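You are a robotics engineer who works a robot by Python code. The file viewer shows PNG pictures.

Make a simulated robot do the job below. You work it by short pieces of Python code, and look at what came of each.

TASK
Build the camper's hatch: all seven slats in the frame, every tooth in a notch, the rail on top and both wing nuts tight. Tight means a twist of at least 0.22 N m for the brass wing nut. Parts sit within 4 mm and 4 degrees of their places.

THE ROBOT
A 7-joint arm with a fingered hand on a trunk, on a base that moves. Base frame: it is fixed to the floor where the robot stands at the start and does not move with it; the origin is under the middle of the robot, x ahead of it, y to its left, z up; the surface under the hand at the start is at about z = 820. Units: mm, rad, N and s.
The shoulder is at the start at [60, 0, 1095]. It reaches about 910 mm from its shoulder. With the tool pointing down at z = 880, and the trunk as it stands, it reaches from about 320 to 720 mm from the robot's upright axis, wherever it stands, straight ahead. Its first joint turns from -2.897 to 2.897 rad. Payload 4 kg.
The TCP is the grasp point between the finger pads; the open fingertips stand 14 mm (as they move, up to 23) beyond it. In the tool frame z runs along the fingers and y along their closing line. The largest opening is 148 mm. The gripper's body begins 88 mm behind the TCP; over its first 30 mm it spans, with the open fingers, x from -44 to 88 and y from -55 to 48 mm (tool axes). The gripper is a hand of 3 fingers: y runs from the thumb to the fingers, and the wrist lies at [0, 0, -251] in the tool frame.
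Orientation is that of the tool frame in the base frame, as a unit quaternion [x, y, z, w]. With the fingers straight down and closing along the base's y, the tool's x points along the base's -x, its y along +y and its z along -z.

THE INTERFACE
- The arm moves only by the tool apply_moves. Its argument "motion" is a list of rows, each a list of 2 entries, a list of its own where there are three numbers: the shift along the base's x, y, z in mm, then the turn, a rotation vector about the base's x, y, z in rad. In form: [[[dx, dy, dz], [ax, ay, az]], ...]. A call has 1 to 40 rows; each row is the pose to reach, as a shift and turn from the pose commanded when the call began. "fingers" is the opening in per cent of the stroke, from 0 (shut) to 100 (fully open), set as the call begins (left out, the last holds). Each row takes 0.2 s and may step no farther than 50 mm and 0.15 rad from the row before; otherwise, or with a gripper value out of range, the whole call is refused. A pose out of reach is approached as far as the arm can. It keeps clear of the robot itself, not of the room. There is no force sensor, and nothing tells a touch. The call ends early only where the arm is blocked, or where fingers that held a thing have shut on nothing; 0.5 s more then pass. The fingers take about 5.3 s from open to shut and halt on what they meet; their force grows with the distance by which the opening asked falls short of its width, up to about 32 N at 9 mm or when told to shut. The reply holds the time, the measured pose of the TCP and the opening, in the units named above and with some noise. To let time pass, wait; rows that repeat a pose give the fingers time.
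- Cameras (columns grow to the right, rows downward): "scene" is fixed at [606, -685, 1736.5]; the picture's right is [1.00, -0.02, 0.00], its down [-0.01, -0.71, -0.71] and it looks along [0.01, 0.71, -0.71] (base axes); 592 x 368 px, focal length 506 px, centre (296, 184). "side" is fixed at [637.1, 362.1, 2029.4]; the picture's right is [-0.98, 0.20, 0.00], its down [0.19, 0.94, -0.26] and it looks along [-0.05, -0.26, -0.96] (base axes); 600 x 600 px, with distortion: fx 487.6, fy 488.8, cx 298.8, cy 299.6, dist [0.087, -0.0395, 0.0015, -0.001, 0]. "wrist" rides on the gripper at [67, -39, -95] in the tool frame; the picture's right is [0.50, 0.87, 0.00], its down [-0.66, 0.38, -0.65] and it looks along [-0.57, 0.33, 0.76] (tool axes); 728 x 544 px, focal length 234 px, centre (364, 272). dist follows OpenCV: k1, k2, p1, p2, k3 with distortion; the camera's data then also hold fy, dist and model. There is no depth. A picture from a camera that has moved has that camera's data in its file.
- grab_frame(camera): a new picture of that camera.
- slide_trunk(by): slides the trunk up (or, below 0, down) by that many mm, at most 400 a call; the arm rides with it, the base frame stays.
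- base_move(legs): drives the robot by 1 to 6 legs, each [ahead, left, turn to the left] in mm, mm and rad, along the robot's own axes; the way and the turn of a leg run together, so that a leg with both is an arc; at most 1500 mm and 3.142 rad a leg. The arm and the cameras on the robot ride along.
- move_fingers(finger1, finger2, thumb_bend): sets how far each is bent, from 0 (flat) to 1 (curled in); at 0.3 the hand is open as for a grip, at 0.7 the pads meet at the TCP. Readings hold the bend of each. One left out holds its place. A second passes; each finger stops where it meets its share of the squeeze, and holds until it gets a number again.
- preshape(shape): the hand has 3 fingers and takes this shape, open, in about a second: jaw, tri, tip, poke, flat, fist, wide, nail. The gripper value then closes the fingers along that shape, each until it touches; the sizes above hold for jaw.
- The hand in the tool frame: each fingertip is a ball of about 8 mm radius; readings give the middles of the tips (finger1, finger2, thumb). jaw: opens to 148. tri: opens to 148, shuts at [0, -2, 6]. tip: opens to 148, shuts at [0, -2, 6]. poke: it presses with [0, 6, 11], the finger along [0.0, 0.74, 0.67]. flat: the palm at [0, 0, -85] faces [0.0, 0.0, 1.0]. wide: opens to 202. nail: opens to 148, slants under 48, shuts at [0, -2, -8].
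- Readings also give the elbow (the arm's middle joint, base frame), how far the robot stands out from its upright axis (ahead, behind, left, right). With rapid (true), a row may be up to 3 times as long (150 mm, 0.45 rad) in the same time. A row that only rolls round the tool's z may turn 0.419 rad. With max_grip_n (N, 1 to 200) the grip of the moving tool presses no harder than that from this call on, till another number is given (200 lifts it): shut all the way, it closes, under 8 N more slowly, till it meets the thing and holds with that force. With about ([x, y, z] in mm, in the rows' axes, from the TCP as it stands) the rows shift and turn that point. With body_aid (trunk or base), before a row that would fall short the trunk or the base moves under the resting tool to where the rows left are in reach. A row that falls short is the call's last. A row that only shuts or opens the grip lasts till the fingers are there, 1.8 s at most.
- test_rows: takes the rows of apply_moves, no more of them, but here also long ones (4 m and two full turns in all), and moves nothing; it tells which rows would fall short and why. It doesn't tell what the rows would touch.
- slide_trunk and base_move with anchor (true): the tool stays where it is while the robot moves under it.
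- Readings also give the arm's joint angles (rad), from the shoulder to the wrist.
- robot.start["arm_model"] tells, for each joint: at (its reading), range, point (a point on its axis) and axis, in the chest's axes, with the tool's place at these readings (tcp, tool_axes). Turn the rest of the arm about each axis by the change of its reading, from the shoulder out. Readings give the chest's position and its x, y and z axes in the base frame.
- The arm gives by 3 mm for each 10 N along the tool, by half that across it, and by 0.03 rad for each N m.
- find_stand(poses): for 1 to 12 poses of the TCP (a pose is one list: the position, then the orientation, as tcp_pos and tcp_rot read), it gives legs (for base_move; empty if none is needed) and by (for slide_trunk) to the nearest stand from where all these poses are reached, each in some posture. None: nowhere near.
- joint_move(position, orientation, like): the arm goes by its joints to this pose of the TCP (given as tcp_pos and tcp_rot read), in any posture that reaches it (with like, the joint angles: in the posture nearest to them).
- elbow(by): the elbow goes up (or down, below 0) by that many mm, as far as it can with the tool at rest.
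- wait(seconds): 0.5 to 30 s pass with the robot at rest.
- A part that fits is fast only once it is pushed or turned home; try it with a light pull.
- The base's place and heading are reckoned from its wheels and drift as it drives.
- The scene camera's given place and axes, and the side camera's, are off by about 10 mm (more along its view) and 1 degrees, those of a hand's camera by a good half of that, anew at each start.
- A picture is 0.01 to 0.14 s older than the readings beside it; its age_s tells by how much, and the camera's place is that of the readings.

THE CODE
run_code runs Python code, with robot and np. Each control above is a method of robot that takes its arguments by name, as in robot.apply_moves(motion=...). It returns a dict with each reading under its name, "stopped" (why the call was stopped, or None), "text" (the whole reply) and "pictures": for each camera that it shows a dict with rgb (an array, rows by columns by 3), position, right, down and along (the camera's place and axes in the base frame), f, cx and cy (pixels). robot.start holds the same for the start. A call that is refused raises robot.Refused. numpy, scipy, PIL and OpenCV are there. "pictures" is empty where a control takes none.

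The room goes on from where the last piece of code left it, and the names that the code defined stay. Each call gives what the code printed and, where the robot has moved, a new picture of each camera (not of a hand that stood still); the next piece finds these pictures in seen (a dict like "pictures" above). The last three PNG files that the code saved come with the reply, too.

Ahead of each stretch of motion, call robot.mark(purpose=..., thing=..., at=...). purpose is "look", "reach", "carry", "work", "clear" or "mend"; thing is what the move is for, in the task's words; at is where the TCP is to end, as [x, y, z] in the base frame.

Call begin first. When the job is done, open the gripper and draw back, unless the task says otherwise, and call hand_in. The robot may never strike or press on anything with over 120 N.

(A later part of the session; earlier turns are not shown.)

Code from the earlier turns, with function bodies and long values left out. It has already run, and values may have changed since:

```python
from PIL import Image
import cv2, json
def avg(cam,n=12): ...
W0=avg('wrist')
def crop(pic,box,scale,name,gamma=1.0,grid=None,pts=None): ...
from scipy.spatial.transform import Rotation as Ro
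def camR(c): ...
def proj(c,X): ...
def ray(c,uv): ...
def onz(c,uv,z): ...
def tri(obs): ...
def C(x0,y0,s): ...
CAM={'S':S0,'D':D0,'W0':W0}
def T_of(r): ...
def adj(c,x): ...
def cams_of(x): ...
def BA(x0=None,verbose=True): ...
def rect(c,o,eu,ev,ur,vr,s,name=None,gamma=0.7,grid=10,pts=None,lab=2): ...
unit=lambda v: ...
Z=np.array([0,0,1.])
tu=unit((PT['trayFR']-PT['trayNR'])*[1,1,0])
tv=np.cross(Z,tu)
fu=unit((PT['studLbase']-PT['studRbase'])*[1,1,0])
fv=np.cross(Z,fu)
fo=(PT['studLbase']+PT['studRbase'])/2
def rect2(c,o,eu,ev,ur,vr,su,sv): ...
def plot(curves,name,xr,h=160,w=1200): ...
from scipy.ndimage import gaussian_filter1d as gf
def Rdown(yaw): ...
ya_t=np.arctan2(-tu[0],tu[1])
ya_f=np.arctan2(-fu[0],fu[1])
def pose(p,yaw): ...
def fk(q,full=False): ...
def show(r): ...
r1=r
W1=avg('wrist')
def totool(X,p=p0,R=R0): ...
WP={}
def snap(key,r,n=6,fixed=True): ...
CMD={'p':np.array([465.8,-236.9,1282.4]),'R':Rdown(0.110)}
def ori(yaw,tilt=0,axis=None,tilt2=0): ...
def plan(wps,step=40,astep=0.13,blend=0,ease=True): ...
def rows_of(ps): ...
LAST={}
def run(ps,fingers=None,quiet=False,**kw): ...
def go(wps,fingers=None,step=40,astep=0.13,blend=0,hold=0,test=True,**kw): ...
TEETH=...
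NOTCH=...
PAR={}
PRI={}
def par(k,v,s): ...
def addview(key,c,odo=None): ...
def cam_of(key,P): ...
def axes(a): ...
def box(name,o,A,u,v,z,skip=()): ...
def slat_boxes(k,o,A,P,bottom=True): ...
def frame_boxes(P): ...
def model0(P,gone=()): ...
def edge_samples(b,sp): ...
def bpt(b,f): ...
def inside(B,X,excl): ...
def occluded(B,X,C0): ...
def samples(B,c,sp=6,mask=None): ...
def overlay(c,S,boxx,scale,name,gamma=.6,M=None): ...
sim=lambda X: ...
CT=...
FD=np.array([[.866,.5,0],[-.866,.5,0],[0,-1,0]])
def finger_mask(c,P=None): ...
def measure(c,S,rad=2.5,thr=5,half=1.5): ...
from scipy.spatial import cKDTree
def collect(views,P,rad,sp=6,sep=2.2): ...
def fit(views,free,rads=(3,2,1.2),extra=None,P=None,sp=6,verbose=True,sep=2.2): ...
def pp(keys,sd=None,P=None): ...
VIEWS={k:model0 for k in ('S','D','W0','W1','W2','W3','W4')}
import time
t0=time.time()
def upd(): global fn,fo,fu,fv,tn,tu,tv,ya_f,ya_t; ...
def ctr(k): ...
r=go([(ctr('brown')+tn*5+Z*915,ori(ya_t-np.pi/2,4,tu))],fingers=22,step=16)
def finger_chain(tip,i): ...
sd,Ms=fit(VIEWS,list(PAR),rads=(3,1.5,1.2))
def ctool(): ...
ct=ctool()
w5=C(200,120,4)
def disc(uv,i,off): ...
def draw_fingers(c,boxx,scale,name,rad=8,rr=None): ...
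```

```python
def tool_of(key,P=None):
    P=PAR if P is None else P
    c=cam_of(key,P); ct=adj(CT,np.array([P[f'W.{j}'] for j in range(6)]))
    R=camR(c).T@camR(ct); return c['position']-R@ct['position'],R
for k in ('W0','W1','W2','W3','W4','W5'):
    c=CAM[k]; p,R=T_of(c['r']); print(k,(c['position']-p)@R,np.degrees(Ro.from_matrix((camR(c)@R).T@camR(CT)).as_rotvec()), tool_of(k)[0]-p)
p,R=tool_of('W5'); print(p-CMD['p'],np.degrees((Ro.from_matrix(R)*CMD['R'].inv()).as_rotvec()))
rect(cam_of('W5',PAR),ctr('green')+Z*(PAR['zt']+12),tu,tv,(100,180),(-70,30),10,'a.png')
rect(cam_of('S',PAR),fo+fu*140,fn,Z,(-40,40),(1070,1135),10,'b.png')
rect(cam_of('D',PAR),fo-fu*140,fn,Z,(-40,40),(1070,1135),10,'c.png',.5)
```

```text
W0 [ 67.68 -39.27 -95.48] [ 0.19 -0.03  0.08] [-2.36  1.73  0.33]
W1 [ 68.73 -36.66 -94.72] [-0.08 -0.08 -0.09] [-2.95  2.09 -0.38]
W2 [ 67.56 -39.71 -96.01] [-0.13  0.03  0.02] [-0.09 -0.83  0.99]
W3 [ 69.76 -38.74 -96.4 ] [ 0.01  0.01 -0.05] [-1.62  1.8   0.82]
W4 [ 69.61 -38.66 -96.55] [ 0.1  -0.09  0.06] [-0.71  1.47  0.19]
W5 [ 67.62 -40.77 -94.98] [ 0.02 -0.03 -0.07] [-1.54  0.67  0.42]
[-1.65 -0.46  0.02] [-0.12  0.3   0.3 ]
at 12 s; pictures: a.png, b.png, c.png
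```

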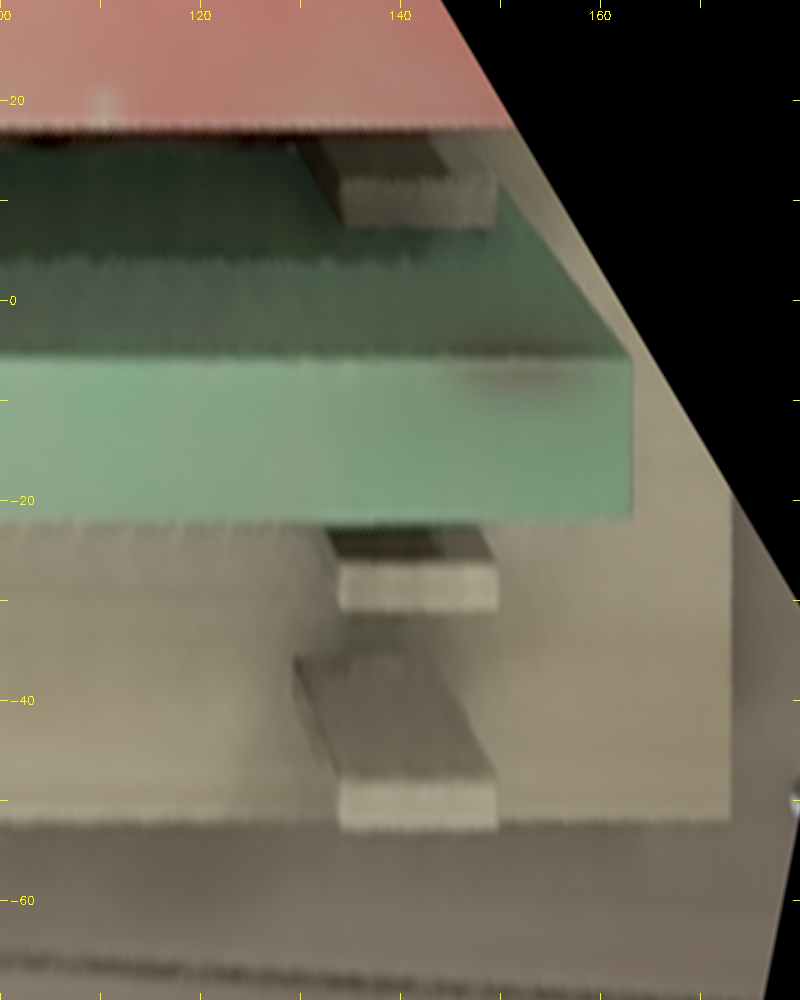

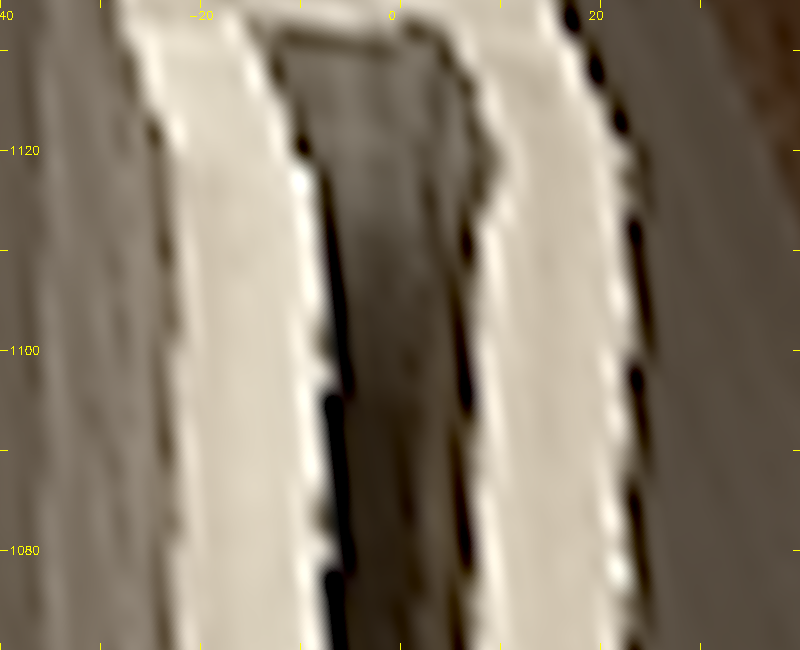

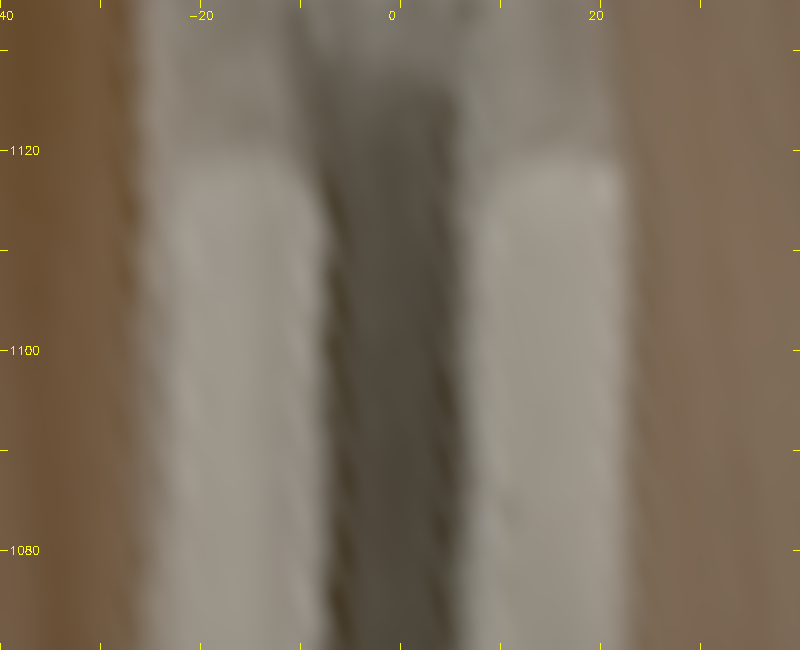

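```python
def sync(key):
    p,R=tool_of(key); print('sync',p-CMD['p'],np.degrees((Ro.from_matrix(R)*CMD['R'].inv()).as_rotvec()))
    CMD['p'],CMD['R']=p,Ro.from_matrix(R)
sync('W5')
g=ctr('brown')+tn*6.2+Z*866.2; Rg=ori(PAR['brown.a']-np.pi/2,4,tu)
r=go([(g+Z*22,Rg,14),(g,Rg,7)]); snap('W6',r,fixed=False)
addview('W6',WP['W6'])
N=lambda k:[f'{k}:n{j}' for j in range(6)]
sd,Ms=fit({'W6':model0},N('W6')); pp(N('W6'),sd); p,R=tool_of('W6'); print(p-g)
crop(WP['W6'],(200,120,520,400),4,'a.png',.7,20)
```

```text
sync [-1.65 -0.46  0.02] [-0.12  0.3   0.3 ]
t 13.8 stopped None cmd [531.33 399.91 866.2 ] err [ 2.47 -0.11  0.2 ] [-0.09 -0.16 -0.39] open 33.6 q [-0.787, 1.333, 0.202, 0.616, -0.272, 1.157, 0.871] trunk 0.0
  tips [[20.4, 11.5, 5.4], [-19.5, 12.2, 6.3], [0.4, -24.3, 6.1]] [0.62, 0.62, 0.61]
{'W6': (412, 0.45)}
W6:n0=-0.75±0.08  W6:n1=-0.61±0.09  W6:n2=0.09±0.08  W6:n3=-0.03±0.03  W6:n4=-0.03±0.02  W6:n5=-0.07±0.02
[ 0.82 -0.08 -0.12]
at 14 s; pictures: scene, wrist, side, a.png
```

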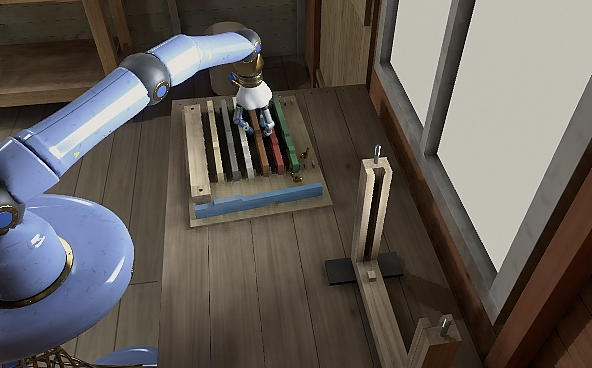

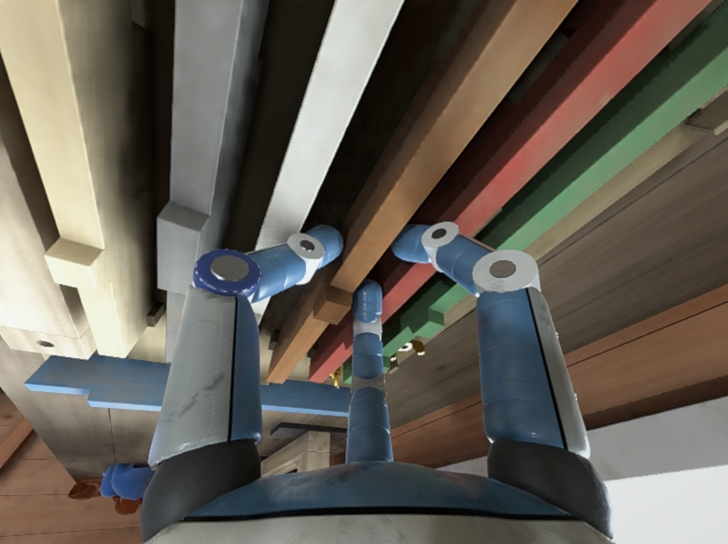

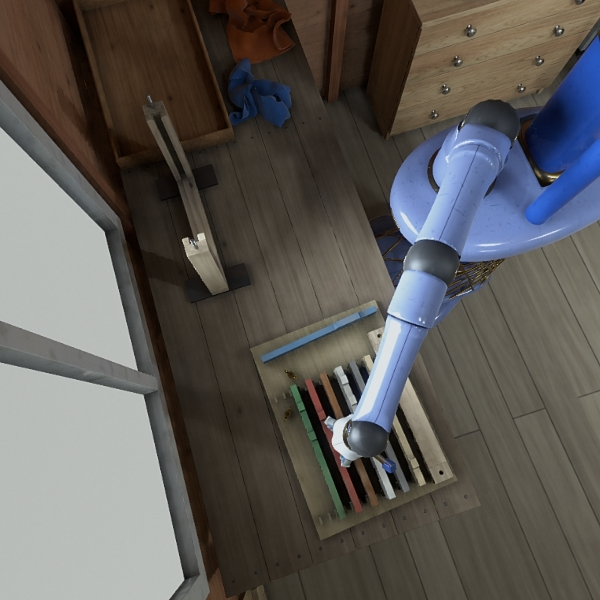

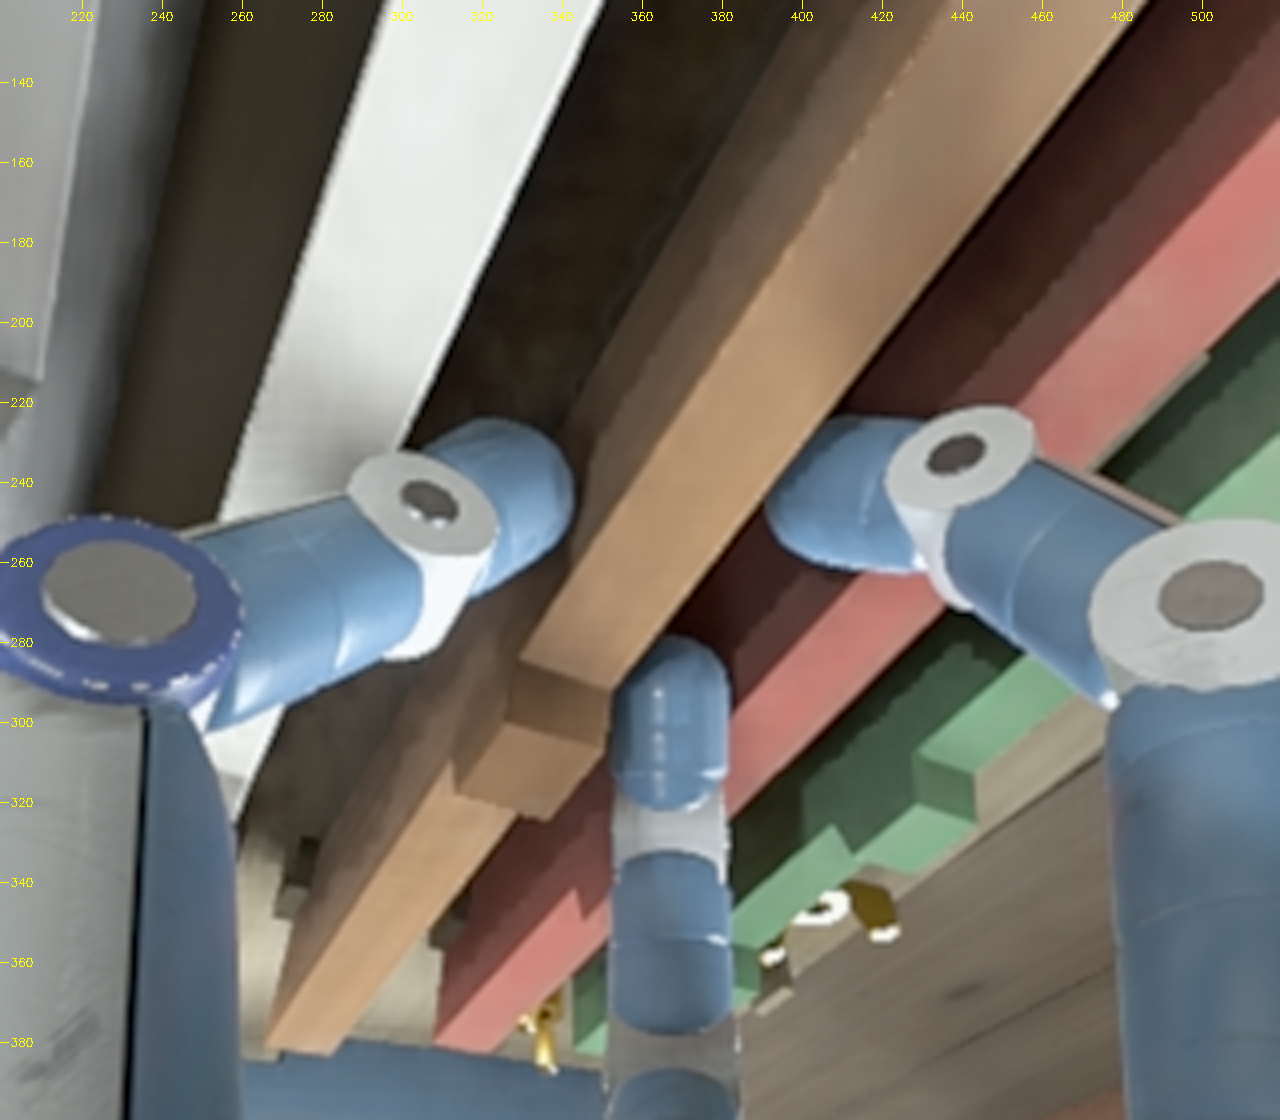

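```python
VIEWS['W6']=model0
def grip(f,n=None,quiet=False):
    kw={} if n is None else {'max_grip_n':n}
    return run([(CMD['p'],CMD['R'])],f,quiet,**kw)
r=grip(0,16); snap('W7',r,fixed=False); addview('W7',WP['W7'])
robot.mark(purpose="carry",thing="brown slat",at=[789,-186,900])
r=go([(g+Z*16,None,10),(g+Z*75-tu*10,None,25)]); snap('W8',r); addview('W8',WP['W8'])
```

```text
t 15.9 stopped None cmd [531.33 399.91 866.2 ] err [ 1.87 -0.91 -1.3 ] [-0.09 -0.16 -0.39] open 15.8 q [-0.787, 1.333, 0.202, 0.62, -0.272, 1.155, 0.871] trunk 0.0
  tips [[5.9, 4.0, 3.6], [-3.6, 4.0, 5.6], [-0.6, -21.7, 4.9]] [0.71, 0.71, 0.62]
t 17.4 stopped None cmd [533.12 390.07 941.2 ] err [-0.32 -0.27  0.1 ] [ 0.17 -0.38 -0.22] open 15.8 q [-0.766, 1.159, 0.206, 0.737, -0.258, 1.208, 0.866] trunk 0.0
  tips [[5.9, 4.0, 3.6], [-3.6, 4.0, 5.6], [-0.6, -21.1, 6.1]] [0.71, 0.71, 0.62]
at 17 s; pictures: scene, wrist, side
```

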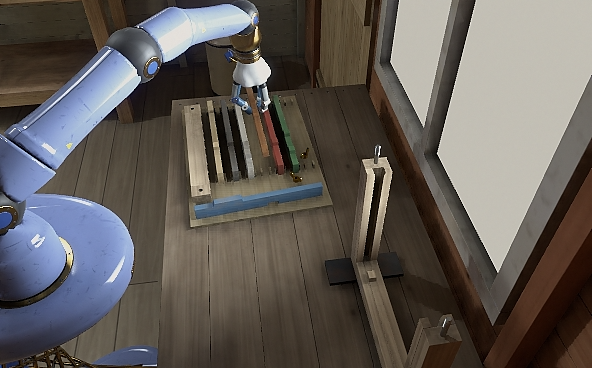

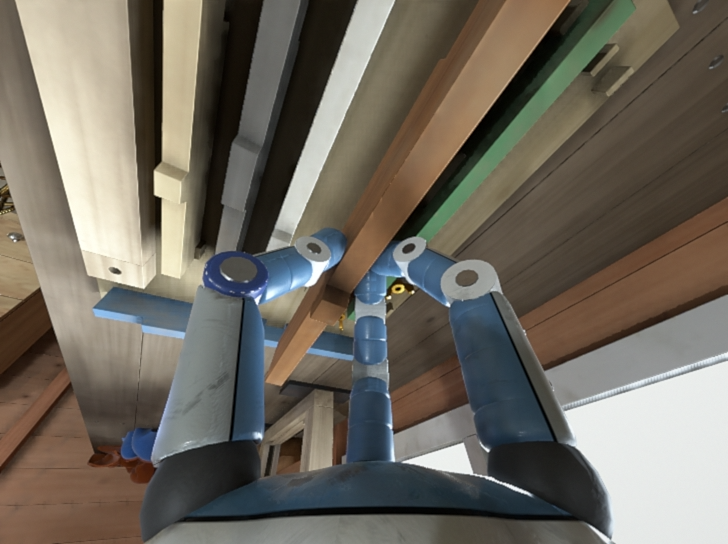

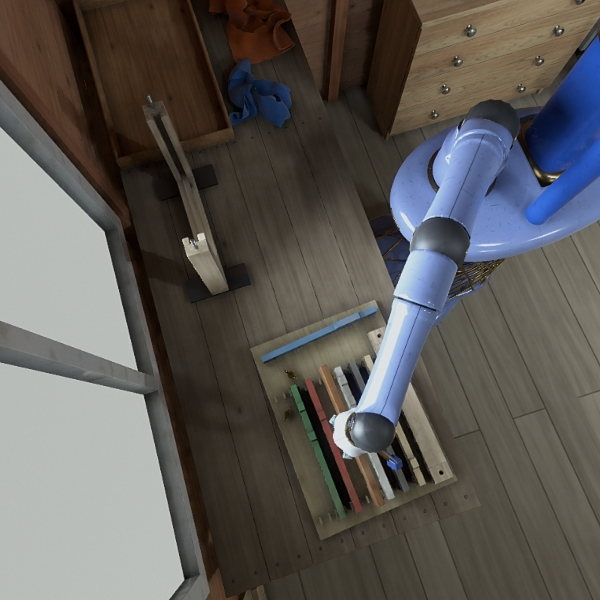

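```python
H=[f'H.{j}' for j in range(6)]
def set_held(o,A,key):
    p,R=tool_of(key); ot=(np.asarray(o)-p)@R; HELD['A0']=A@R
    for j in range(3): par(f'H.{j}',ot[j],5); par(f'H.{j+3}',0,.1)
HELD={}
def held_tool(P): return np.array([P[k] for k in H[:3]]), HELD['A0']@Ro.from_rotvec([P[k] for k in H[3:]]).as_matrix().T
def held_world(key,P=None):
    P=PAR if P is None else P
    p,R=tool_of(key,P); ot,At=held_tool(P); return p+R@ot,At@R.T
GONE=[]; STACK=[]
def stack_boxes(P):
    B=[]; z=P['fr.sill']
    for k,sg in STACK:
        B+=slat_boxes(k,[P['fr.x'],P['fr.y'],z],axes(P['fr.a']+(0 if sg>0 else np.pi)),P); z+=P[k+'.h']
    return B
def mk_model(held=None,key=None):
    gone=tuple(GONE)+((held,) if held else ()); st=list(STACK)
    def m(P):
        B=model0(P,gone); z=P['fr.sill']
        for k,sg in st:
            B+=slat_boxes(k,[P['fr.x'],P['fr.y'],z],axes(P['fr.a']+(0 if sg>0 else np.pi)),P); z+=P[k+'.h']
        if held:
            o,A=held_world(key,P)
            B+=slat_boxes(held,o,A,P) if held!='rail' else rail_boxes(o,A,P)
        return B
    return m
def describe(o,A,ref_o,ref_a):
    F=axes(ref_a); F=np.array([F[0],-F[1],F[2]]); l=F@(o-ref_o); a=F@A[0]; a=a*np.sign(a[0]); up=F@A[2]
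    print(f"  bottom centre u={l[0]:.2f} n={l[1]:.2f} z={l[2]:.2f} | +u end: dn={a[1]*153:.2f} dz={a[2]*153:.2f} | lean(top toward +n) {np.degrees(np.arcsin(up[1])):.2f} deg")
set_held(ctr('brown')+Z*PAR['zt'],axes(PAR['brown.a']),'W6'); pp(H)
PAR['H.1']-=2
for k in ('W7','W8'):
    m=mk_model('brown',k); sd,Ms=fit({k:m},N(k)+H,rads=(6,4,2,1.2),sp=4); pp(H,sd); describe(*held_world(k),ctr('brown'),PAR['brown.a'])
overlay(CAM[k],samples(m(PAR),cam_of(k,PAR),4,CAM[k]['mask']),(200,0,620,420),3,'a.png',M=Ms[k]['m'])
```

```text
H.0=0.25  H.1=-9.57  H.2=34.90  H.3=0.00  H.4=0.00  H.5=0.00
{'W7': (643, 0.44)}
H.0=-2.67±0.99  H.1=-7.90±0.95  H.2=36.56±0.85  H.3=-3.04±0.97  H.4=0.42±0.51  H.5=-0.03±0.19
  bottom centre u=-2.90 n=1.46 z=828.33 | +u end: dn=-0.25 dz=1.03 | lean(top toward +n) -3.02 deg
{'W8': (840, 0.28)}
H.0=-3.24±0.74  H.1=-6.93±0.23  H.2=37.02±0.65  H.3=-4.30±0.23  H.4=0.16±0.48  H.5=-0.45±0.17
  bottom centre u=-12.55 n=1.16 z=903.44 | +u end: dn=-1.38 dz=0.56 | lean(top toward +n) -4.50 deg
at 17 s; pictures: a.png
```

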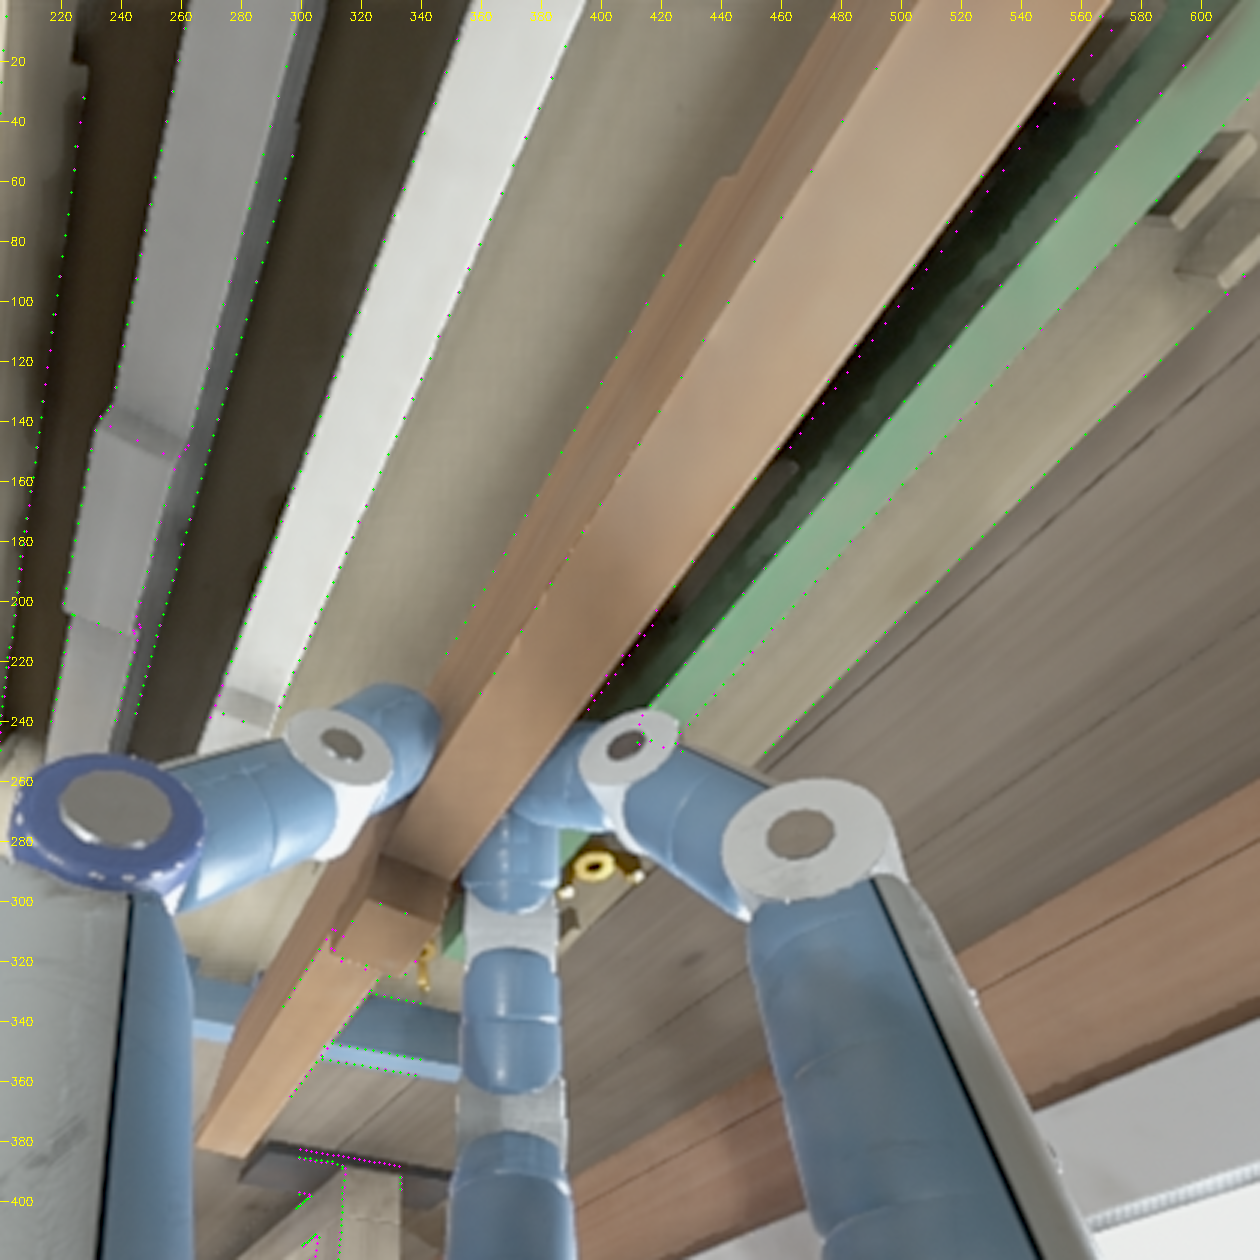

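```python
ct=ctool()
print(disc((203,470),2,0),disc((535,470),0,0))
print('open',disc((189,196.5),2,10),disc((547,196.5),0,10),disc((173,265),2,11),disc((570,265),0,11))
print('88',disc((253,226),2,10),disc((499,213),0,10),disc((168,264),2,11),disc((564,265),0,11))
print('grip',disc((313.3,247),2,10),disc((408.3,248),0,10),disc((238,269),2,11),disc((466,277.5),0,11))
```

```text
(np.float64(39.58494389108645), np.float64(-88.03963897359823)) (np.float64(37.91490226983972), np.float64(-88.12638692397688))
open (np.float64(77.48178930585564), np.float64(-19.38611752014397)) (np.float64(77.12197354950517), np.float64(-19.248379861256637)) (np.float64(65.5459617679673), np.float64(-50.52035912513236)) (np.float64(65.69061009539115), np.float64(-50.894504874733826))
88 (np.float64(55.55112174542198), np.float64(-20.370539885618555)) (np.float64(62.30077129454075), np.float64(-16.859164980362806)) (np.float64(66.56054685961233), np.float64(-50.73424008459861)) (np.float64(64.685948086958), np.float64(-50.276052298608796))
grip (np.float64(32.123778495973276), np.float64(-17.20544406185384)) (np.float64(26.08136952012656), np.float64(-13.728459348264408)) (np.float64(51.91968578652227), np.float64(-44.087385034624646)) (np.float64(41.79472495767861), np.float64(-42.488157331947725))
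at 17 s; pictures: none, as the robot has not moved
```

```python
def finger_chain(tip,i):
    r=float(np.asarray(tip)@FD[i]); rr=[6,21,24.3,52.2,82]
    if i==2: dj=[np.interp(r,rr,[20,32.1,35.2,55.5,77.4]),np.interp(r,rr,[-15,-17.2,-17.8,-20.4,-19.4])]; mj=[np.interp(r,rr,[42,51.9,54,66.5,65.6]),np.interp(r,rr,[-41,-44.1,-45.3,-50.7,-50.6])]
    else: dj=[np.interp(r,rr,[26,37.3,39.8,62.3,77.3]),np.interp(r,rr,[-13,-12.8,-12.8,-16.9,-19.3])]; mj=[np.interp(r,rr,[41.8,50.3,52.1,64.7,65.6]),np.interp(r,rr,[-42.5,-43.8,-44,-50.3,-50.7])]
    return [FD[i]*q[0]+Z*q[1] for q in ([38.7,-88],mj,dj)]+[np.array(tip,float)]
def finger_mask(c,P=None):
    ct=ctool()
    h,w=544,728; u,v=np.meshgrid(np.arange(0,w,2)+.5,np.arange(0,h,2)+.5); D=np.stack([(u-364)/234,(v-272)/234,np.ones_like(u)],-1)@camR(ct); D/=np.linalg.norm(D,axis=2)[...,None]
    m=np.zeros(u.shape,bool)
    for i,tip in enumerate(c['r']['fingertips']):
        ch=finger_chain(tip,i)
        for a,b,rad in ((ch[0],ch[1],12.5),(ch[1],ch[2],11.5),(ch[2],ch[3],10.5),(ch[1],ch[1],14),(ch[2],ch[2],13)):
            for t in np.linspace(0,1,9 if a is not b else 1):
                q=a+(b-a)*t-ct['position']; dq=D@q; m|=(dq>0)&(q@q-dq**2<rad**2)
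    m|=v>458
    return cv2.resize(m.astype(np.uint8),(w,h),interpolation=cv2.INTER_NEAREST)
for k in CAM: CAM[k].pop('mask',None)
for k in TEETH:
    TEETH[k]=[(round(PAR[f'{k}.t{i}']/5)*5,round(w/5)*5) for i,(s_,w) in enumerate(TEETH[k])]
    NOTCH[k]=[(round(s_/5)*5,round(w/5)*5) for s_,w in NOTCH[k]]
    for i,(s_,w) in enumerate(TEETH[k]): par(f'{k}.t{i}',s_,.1)
print(TEETH,NOTCH)
par('fr.t',100,.1)
def gfree(views): return [k for k in PAR if (':' not in k and not k.startswith('H.')) or k.split(':')[0] in views]
sd,Ms=fit(VIEWS,gfree(VIEWS),rads=(2,1.2)); pp([k for k in PAR if ':' not in k and '.t0' not in k and '.t1' not in k],sd); upd()
def addfixed(key):
    for s in 'SD':
        CAM[s+key]=WP[key][s]; CAM[s+key]['mask']=arm_mask(cam_of(s+key,PAR),WP[key]['r'])
def arm_mask(c,r):
    m=np.zeros(c['rgb'].shape[:2],np.uint8); p,R=T_of(r); sp=[]
    _,_,pts=fk(np.array(r['joint angles']),True); pts=np.array(r['chest position'])+pts@np.array(r['chest axes'])
    caps=[(pts[0],pts[1],80),(pts[1],pts[3],75),(pts[3],pts[4],65),(pts[4],pts[5],58),(pts[5],p-R[:,2]*150,50),(p-R[:,2]*150,p-R[:,2]*112,58),(p+R@[75,-43,-107],p+R@[20,-12,-130],22)]
    for i,tip in enumerate(r['fingertips']):
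        ch=[p+R@x for x in finger_chain(tip,i)]; caps+=[(ch[j],ch[j+1],15) for j in range(3)]
    for a,b,rad in caps:
        for t in np.linspace(0,1,12):
            X=a+(b-a)*t; uv=proj(c,X)[0]; d=(X-c['position'])@c['along']
            cv2.circle(m,(int(uv[0]),int(uv[1])),int(rad*1.05*c['f']/d+1),1,-1)
    return m
def fit_held(name,key,rads=(5,3,2,1.2),fixed=True,img=True,extra_free=[]):
    m=mk_model(name,key); V={key:m}
    if fixed:
        addfixed(key); V['S'+key]=m; V['D'+key]=m
    sd,Ms=fit(V,N(key)+H+extra_free,rads=rads,sp=4); pp(H+N(key)+extra_free,sd)
    if img: overlay(CAM[key],samples(m(PAR),cam_of(key,PAR),4,CAM[key]['mask']),(150,0,700,460),2.5,'a.png',M=Ms[key]['m'])
    return m,Ms
set_held(ctr('brown')+Z*PAR['zt'],axes(PAR['brown.a']),'W6'); PAR['H.1']+=2; PAR['H.3']=-.06
m,Ms=fit_held('brown','W8'); describe(*held_world('W8'),ctr('brown'),PAR['brown.a'])
```

```text
{'cream': [(-55, 20), (105, 20)], 'gray': [(-30, 45)], 'white': [(-120, 20), (-70, 20)], 'brown': [(-30, 20)], 'red': [(-65, 20)], 'green': [(-100, 20), (-30, 20)], 'blue': [(75, 65)]} {'cream': [(75, 70)], 'gray': [(65, 25)], 'white': [(30, 25), (100, 25)], 'brown': [(100, 25)], 'red': [(-55, 25), (105, 25)], 'green': [(30, 50)], 'blue': [(-30, 25)]}
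{'S': (1263, 0.21), 'D': (1144, 0.24), 'W0': (891, 0.27), 'W1': (914, 0.26), 'W2': (818, 0.26), 'W3': (1356, 0.29), 'W4': (1173, 0.3), 'W5': (848, 0.28), 'W6': (589, 0.37)}
cream.x=412.49±1.06  cream.y=378.88±1.29  cream.a=10.28±0.16  cream.h=37.15±0.13  gray.x=450.06±1.07  gray.y=385.52±1.20  gray.a=10.26±0.16  gray.h=35.26±0.16  white.x=487.53±1.07  white.y=392.18±1.11  white.a=10.26±0.16  white.h=40.18±0.22  brown.x=525.08±1.08  brown.y=399.17±1.03  brown.a=10.27±0.16  brown.h=39.66±0.15  red.x=562.53±1.09  red.y=406.08±0.95  red.a=10.22±0.16  red.h=33.61±0.14  green.x=599.89±1.10  green.y=411.67±0.88  green.a=10.23±0.16  green.h=29.72±0.14  blue.x=538.76±0.66  blue.y=151.49±0.97  blue.a=102.92±0.17  blue.h=31.67±0.13  L=307.16±0.25  T=15.10±0.04  th=8.99±0.06  zt=830.61±2.53  rail.x=365.02±1.03  rail.y=349.78±1.42  rail.a=10.20±0.16  rail.h=21.44±0.15  rail.L=370.88±0.53  rail.W=44.99±0.13  tray.x=505.29±0.98  tray.y=344.28±1.07  tray.a=10.29±0.17  tray.L=460.56±0.46  tray.W=339.82±0.40  fr.x=783.86±0.93  fr.y=-186.70±0.56  fr.a=7.08±0.16  fr.top=1118.41±2.53  fr.sill=864.53±2.54  fr.out=179.93±0.20  fr.in=140.24±0.20  fr.gb=154.61±0.28  fr.W=44.88±0.15  fr.g=15.84±0.33  fr.foot=831.52±2.53  fr.fL=159.57±0.37  fr.fi=120.71±0.37  fr.fo=179.54±0.28  fr.t=5730.25±5.58  fr.su=167.00±2.00  fr.st=1160.00±5.00  S.0=2.74±2.28  S.1=2.47±2.05  S.2=14.93±2.17  S.3=0.10±0.04  S.4=-0.20±0.12  S.5=-0.68±0.12  D.0=7.81±1.53  D.1=0.42±1.63  D.2=-8.09±2.65  D.3=0.44±0.06  D.4=0.18±0.07  D.5=0.14±0.15  W.0=-2.13±1.48  W.1=-0.82±1.69  W.2=-4.29±2.03  W.3=0.12±0.04  W.4=-0.16±0.11  W.5=-0.15±0.12  H.0=-3.24  H.3=-4.30  H.1=-6.93  H.4=0.16  H.2=37.02  H.5=-0.45
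{'W8': (1096, 0.27), 'SW8': (1783, 0.21), 'DW8': (1404, 0.25)}
H.0=1.23±0.26  H.1=-8.28±0.13  H.2=32.44±0.25  H.3=-4.90±0.18  H.4=0.32±0.12  H.5=-0.42±0.05  W8:n0=-0.55±0.11  W8:n1=-0.92±0.11  W8:n2=0.87±0.06  W8:n3=-0.05±0.02  W8:n4=-0.01±0.02  W8:n5=0.09±0.02
  bottom centre u=-8.49 n=-0.15 z=907.93 | +u end: dn=-1.38 dz=1.02 | lean(top toward +n) -5.11 deg
at 17 s; pictures: a.png
```

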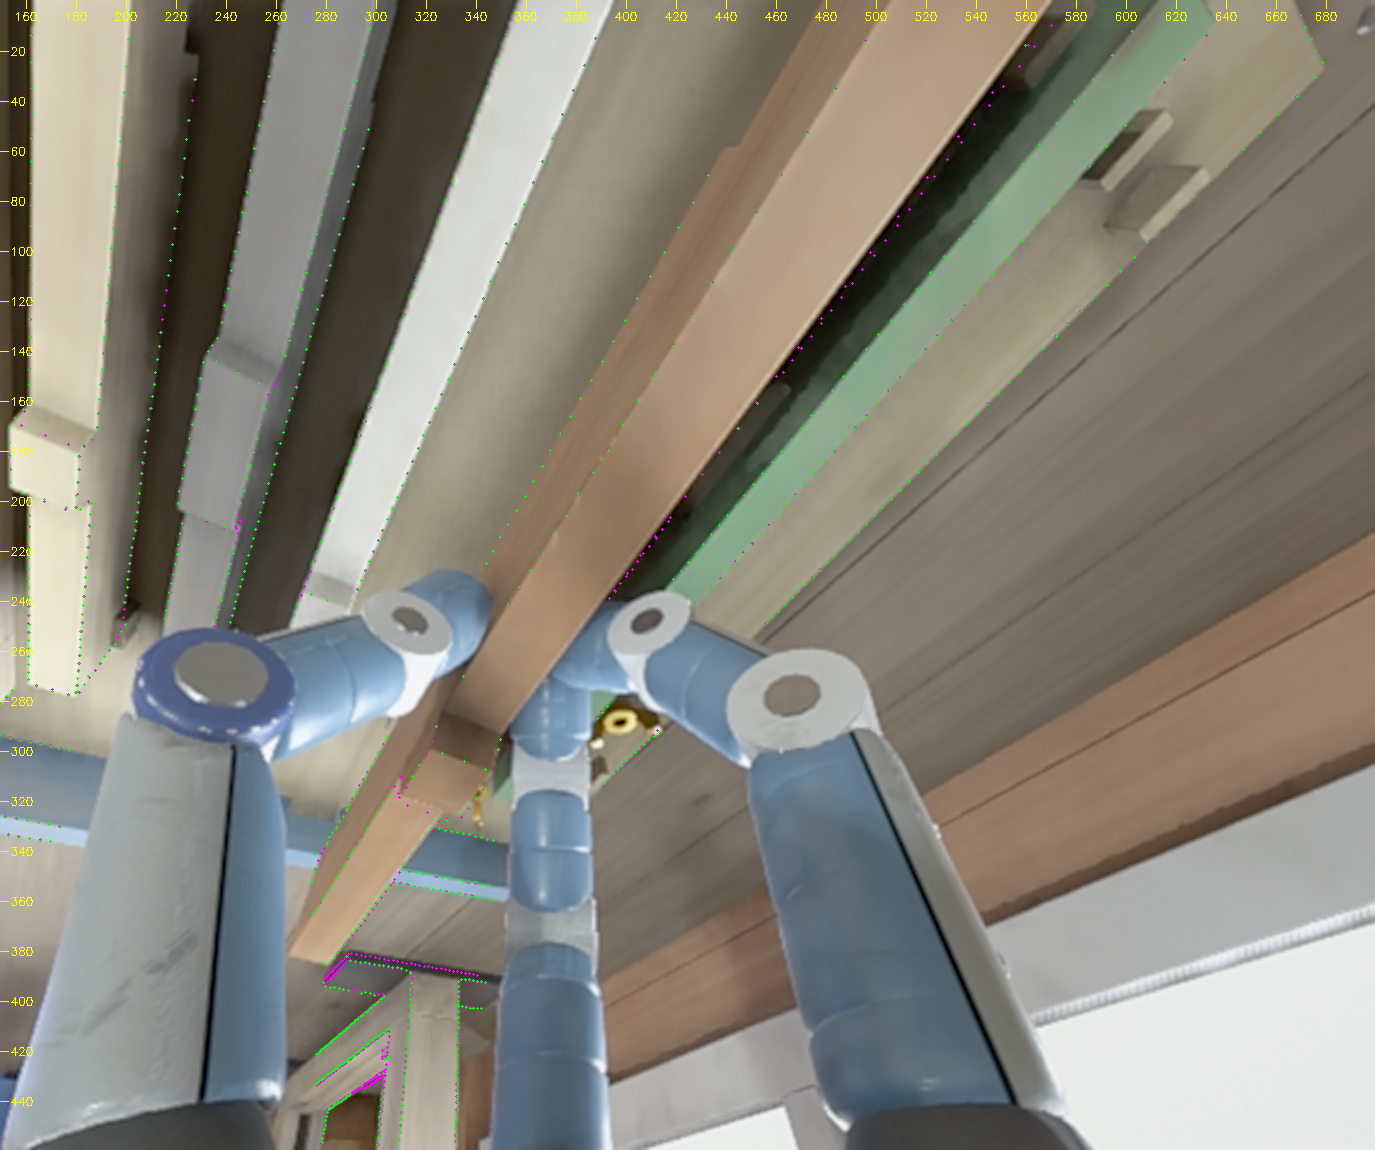

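```python
STAND={'cur':None,'n':0}
def cam_of(key,P):
    c=CAM[key]; x=np.array([P[f'{key[0]}.{j}'] for j in range(6)])
    if key[0]=='W': x=x+np.array([P.get(f'{key}:n{j}',0) for j in range(6)])
    q=adj(c,x); ok=c.get('stand') or key
    if key[0]=='W' and f'{ok}:o0' in P:
        Rz=Ro.from_euler('z',P[f'{ok}:o2']).as_matrix()
        q['position']=Rz@q['position']+[P[f'{ok}:o0'],P[f'{ok}:o1'],0]
        for k in ('right','down','along'): q[k]=Rz@q[k]
    return q
def O(): return [f"{STAND['cur']}:o{j}" for j in range(3)] if STAND['cur'] else []
def odo2world(p,R):
    if not O(): return p,R
    o=[PAR[k] for k in O()]; Rz=Ro.from_euler('z',o[2]).as_matrix(); return Rz@p+[o[0],o[1],0],Rz@R
def bmove(legs,**kw):
    r=robot.base_move(legs=legs,**kw); LAST['r']=r; show(r)
    old=[PAR[k] for k in O()] or [0,0,0]; STAND['n']+=1; STAND['cur']=f"B{STAND['n']}"
    for k,v,s in zip(O(),old,(2,2,.004)): par(k,v,s)
    p,R=odo2world(*T_of(r)); CMD['p'],CMD['R']=p,Ro.from_matrix(R); return r
CNT=[8]
def look(fixed=True,r=None):
    CNT[0]+=1; k=f'W{CNT[0]}'; q=snap(k,r or LAST['r'],fixed=fixed); q['stand']=STAND['cur']; addview(k,q)
    for j in range(3): PRI[f'{k}:n{j}']=(0,.7)
    print('view',k); return k
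def tool_for(ob,tilt,sg=1,pitch=0,dyaw=0):
    """tool pose that puts the held thing's bottom centre at ob, along the frame, its bottom leading toward +n by tilt deg"""
    ot,At=held_tool(PAR)
    Aw=axes(ya_f+dyaw+(0 if sg>0 else np.pi))@(Ro.from_rotvec(-fu*np.radians(tilt))*Ro.from_rotvec(fn*np.radians(pitch))).as_matrix().T
    R=Aw.T@At; return np.asarray(ob)-R@ot,Ro.from_matrix(R)
def shoulder():
    r=LAST['r']; return odo2world(np.array(r['chest position'])+np.array(r['chest axes'][0])*60,np.eye(3))[0]*[1,1,0]+Z*1155
def stretch(p,R): return np.linalg.norm(p-R.as_matrix()[:,2]*250.7-shoulder())
r=bmove([[12,-112,0]])
pre,Rp=tool_for(fo-fn*60+Z*1130,5)
r=go([(CMD['p']+Z*70-fu*60,None),(pre-fn*60+fu*70-Z*10,Rp),(pre,Rp)],blend=1.5,step=36)
k=look()
m,Ms=fit_held('brown',k,extra_free=O()); describe(*held_world(k),fo,ya_f)
```

```text
{'stopped': None, 'time': 19.0, 'tcp_pos': [558.4, 278.9, 940.8], 'tcp_rot': [0.643, 0.765, 0.03, 0.024], 'opening': 15.8, 'bend': [0.71, 0.71, 0.62], 'fingertips': [[5.9, 4.0, 3.6], [-3.6, 4.0, 5.6], [-0.6, -21.1, 6.1]], 'joint angles': [-0.768, 1.162, 0.206, 0.731, -0.258, 1.211, 0.866], 'trunk travel left (down, up)': [-590.0, 0.0], 'robot x, y, heading': [107.7, -252.6, 0.105]}
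t 23.0 stopped None cmd [ 730.24 -194.47 1162.97] err [ 1.06 -0.13 -0.17] [-0.07  0.22  0.22] open 15.8 q [0.082, 0.616, 0.12, 1.058, -0.077, 1.4, 0.019] trunk 0.0
  tips [[5.9, 4.0, 3.6], [-3.6, 4.0, 5.6], [-0.6, -21.1, 6.1]] [0.71, 0.71, 0.62]
view W9
{'W9': (392, 0.41), 'SW9': (1117, 0.23), 'DW9': (1549, 0.23)}
H.0=1.33±0.27  H.1=-7.86±0.13  H.2=33.12±0.37  H.3=-6.00±0.20  H.4=0.00±0.16  H.5=-0.50±0.05  W9:n0=-0.14±0.66  W9:n1=0.10±0.50  W9:n2=0.25±0.47  W9:n3=-0.07±0.03  W9:n4=0.00±0.05  W9:n5=0.04±0.05  B1:o0=0.32±0.70  B1:o1=-2.19±1.08  B1:o2=0.02±0.07
  bottom centre u=-1.10 n=-59.31 z=1129.43 | +u end: dn=-0.68 dz=-0.72 | lean(top toward +n) -5.91 deg
at 23 s; pictures: scene, wrist, side, a.png
```

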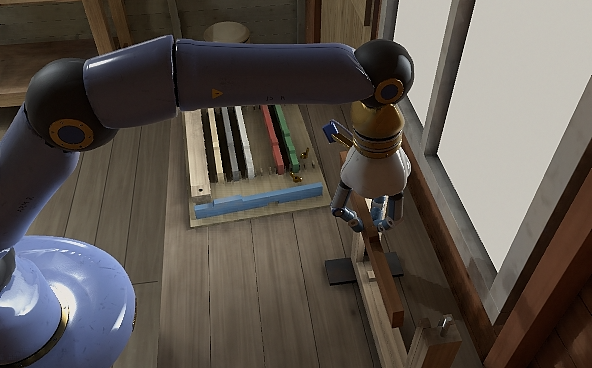

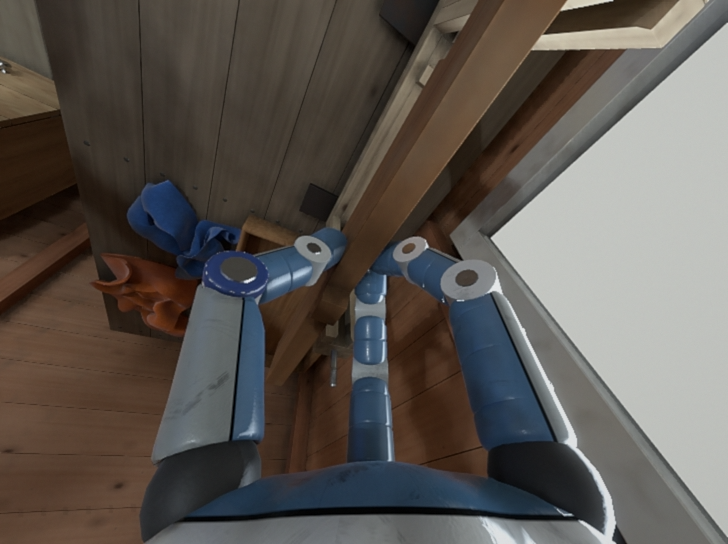

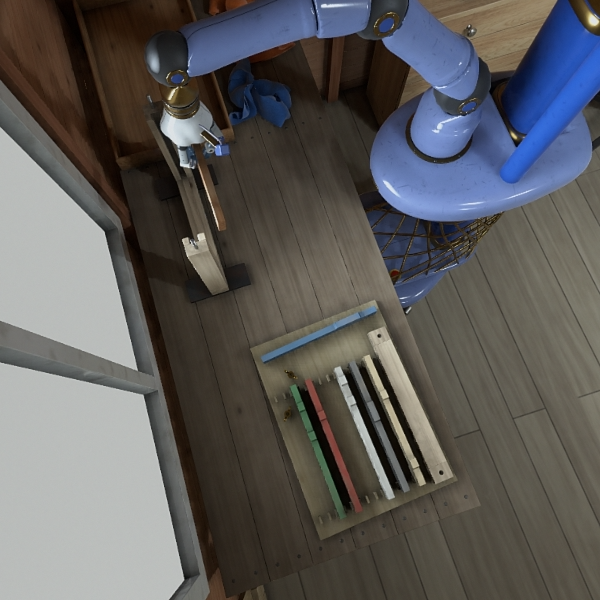

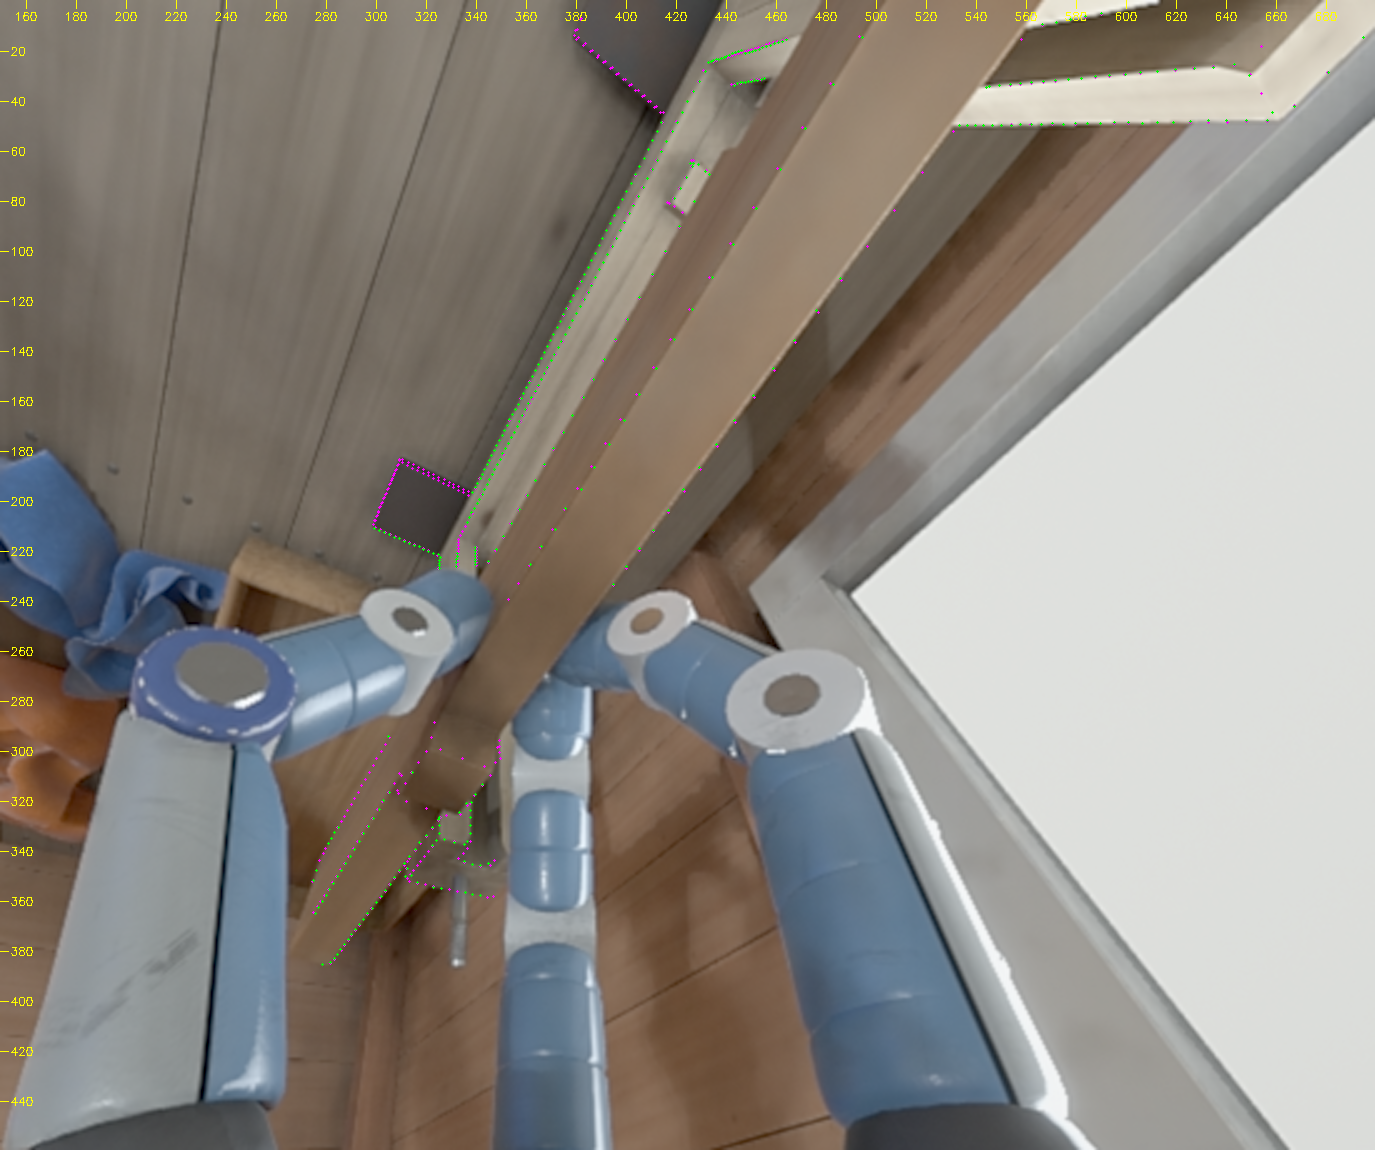

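```python
m,Ms=fit_held('brown',k,rads=(2,1.2),extra_free=O()+['fr.g'],img=False); describe(*held_world(k),fo,ya_f)
c=cam_of(k,PAR)
rect(c,fo+fu*PAR['fr.in'],fn,Z,(-35,35),(1040,1130),10,'a.png',grid=5)
rect(c,fo-fu*167.5,fn,Z,(-35,35),(1090,1180),10,'b.png',.5,grid=5)
print(shoulder())
for z in (1121,1110,1090,1070,1050):
    print(z,[round(stretch(*tool_for(fo+Z*z,t)),1) for t in (0,1,2,3,4,5,6,7)])
```

```text
{'W9': (387, 0.29), 'SW9': (1117, 0.24), 'DW9': (1549, 0.23)}
H.0=1.39±0.26  H.1=-7.72±0.12  H.2=33.85±0.28  H.3=-5.97±0.19  H.4=-0.27±0.14  H.5=-0.49±0.05  W9:n0=-0.17±0.66  W9:n1=0.18±0.50  W9:n2=0.20±0.47  W9:n3=-0.09±0.03  W9:n4=-0.02±0.05  W9:n5=0.03±0.05  B1:o0=0.18±0.70  B1:o1=-2.60±1.07  B1:o2=0.04±0.07  fr.g=15.80±0.21
  bottom centre u=-1.18 n=-59.19 z=1128.77 | +u end: dn=-0.64 dz=-1.38 | lean(top toward +n) -5.90 deg
[ 166.61 -246.89 1155.  ]
1121 [np.float64(684.3), np.float64(679.8), np.float64(675.2), np.float64(670.6), np.float64(666.0), np.float64(661.4), np.float64(656.7), np.float64(652.0)]
1110 [np.float64(680.3), np.float64(675.8), np.float64(671.2), np.float64(666.6), np.float64(662.0), np.float64(657.3), np.float64(652.6), np.float64(647.9)]
1090 [np.float64(673.6), np.float64(669.0), np.float64(664.3), np.float64(659.7), np.float64(655.0), np.float64(650.3), np.float64(645.5), np.float64(640.8)]
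1070 [np.float64(667.3), np.float64(662.7), np.float64(658.0), np.float64(653.3), np.float64(648.5), np.float64(643.8), np.float64(639.0), np.float64(634.2)]
1050 [np.float64(661.6), np.float64(656.9), np.float64(652.2), np.float64(647.4), np.float64(642.7), np.float64(637.9), np.float64(633.1), np.float64(628.2)]
at 23 s; pictures: a.png, b.png
```

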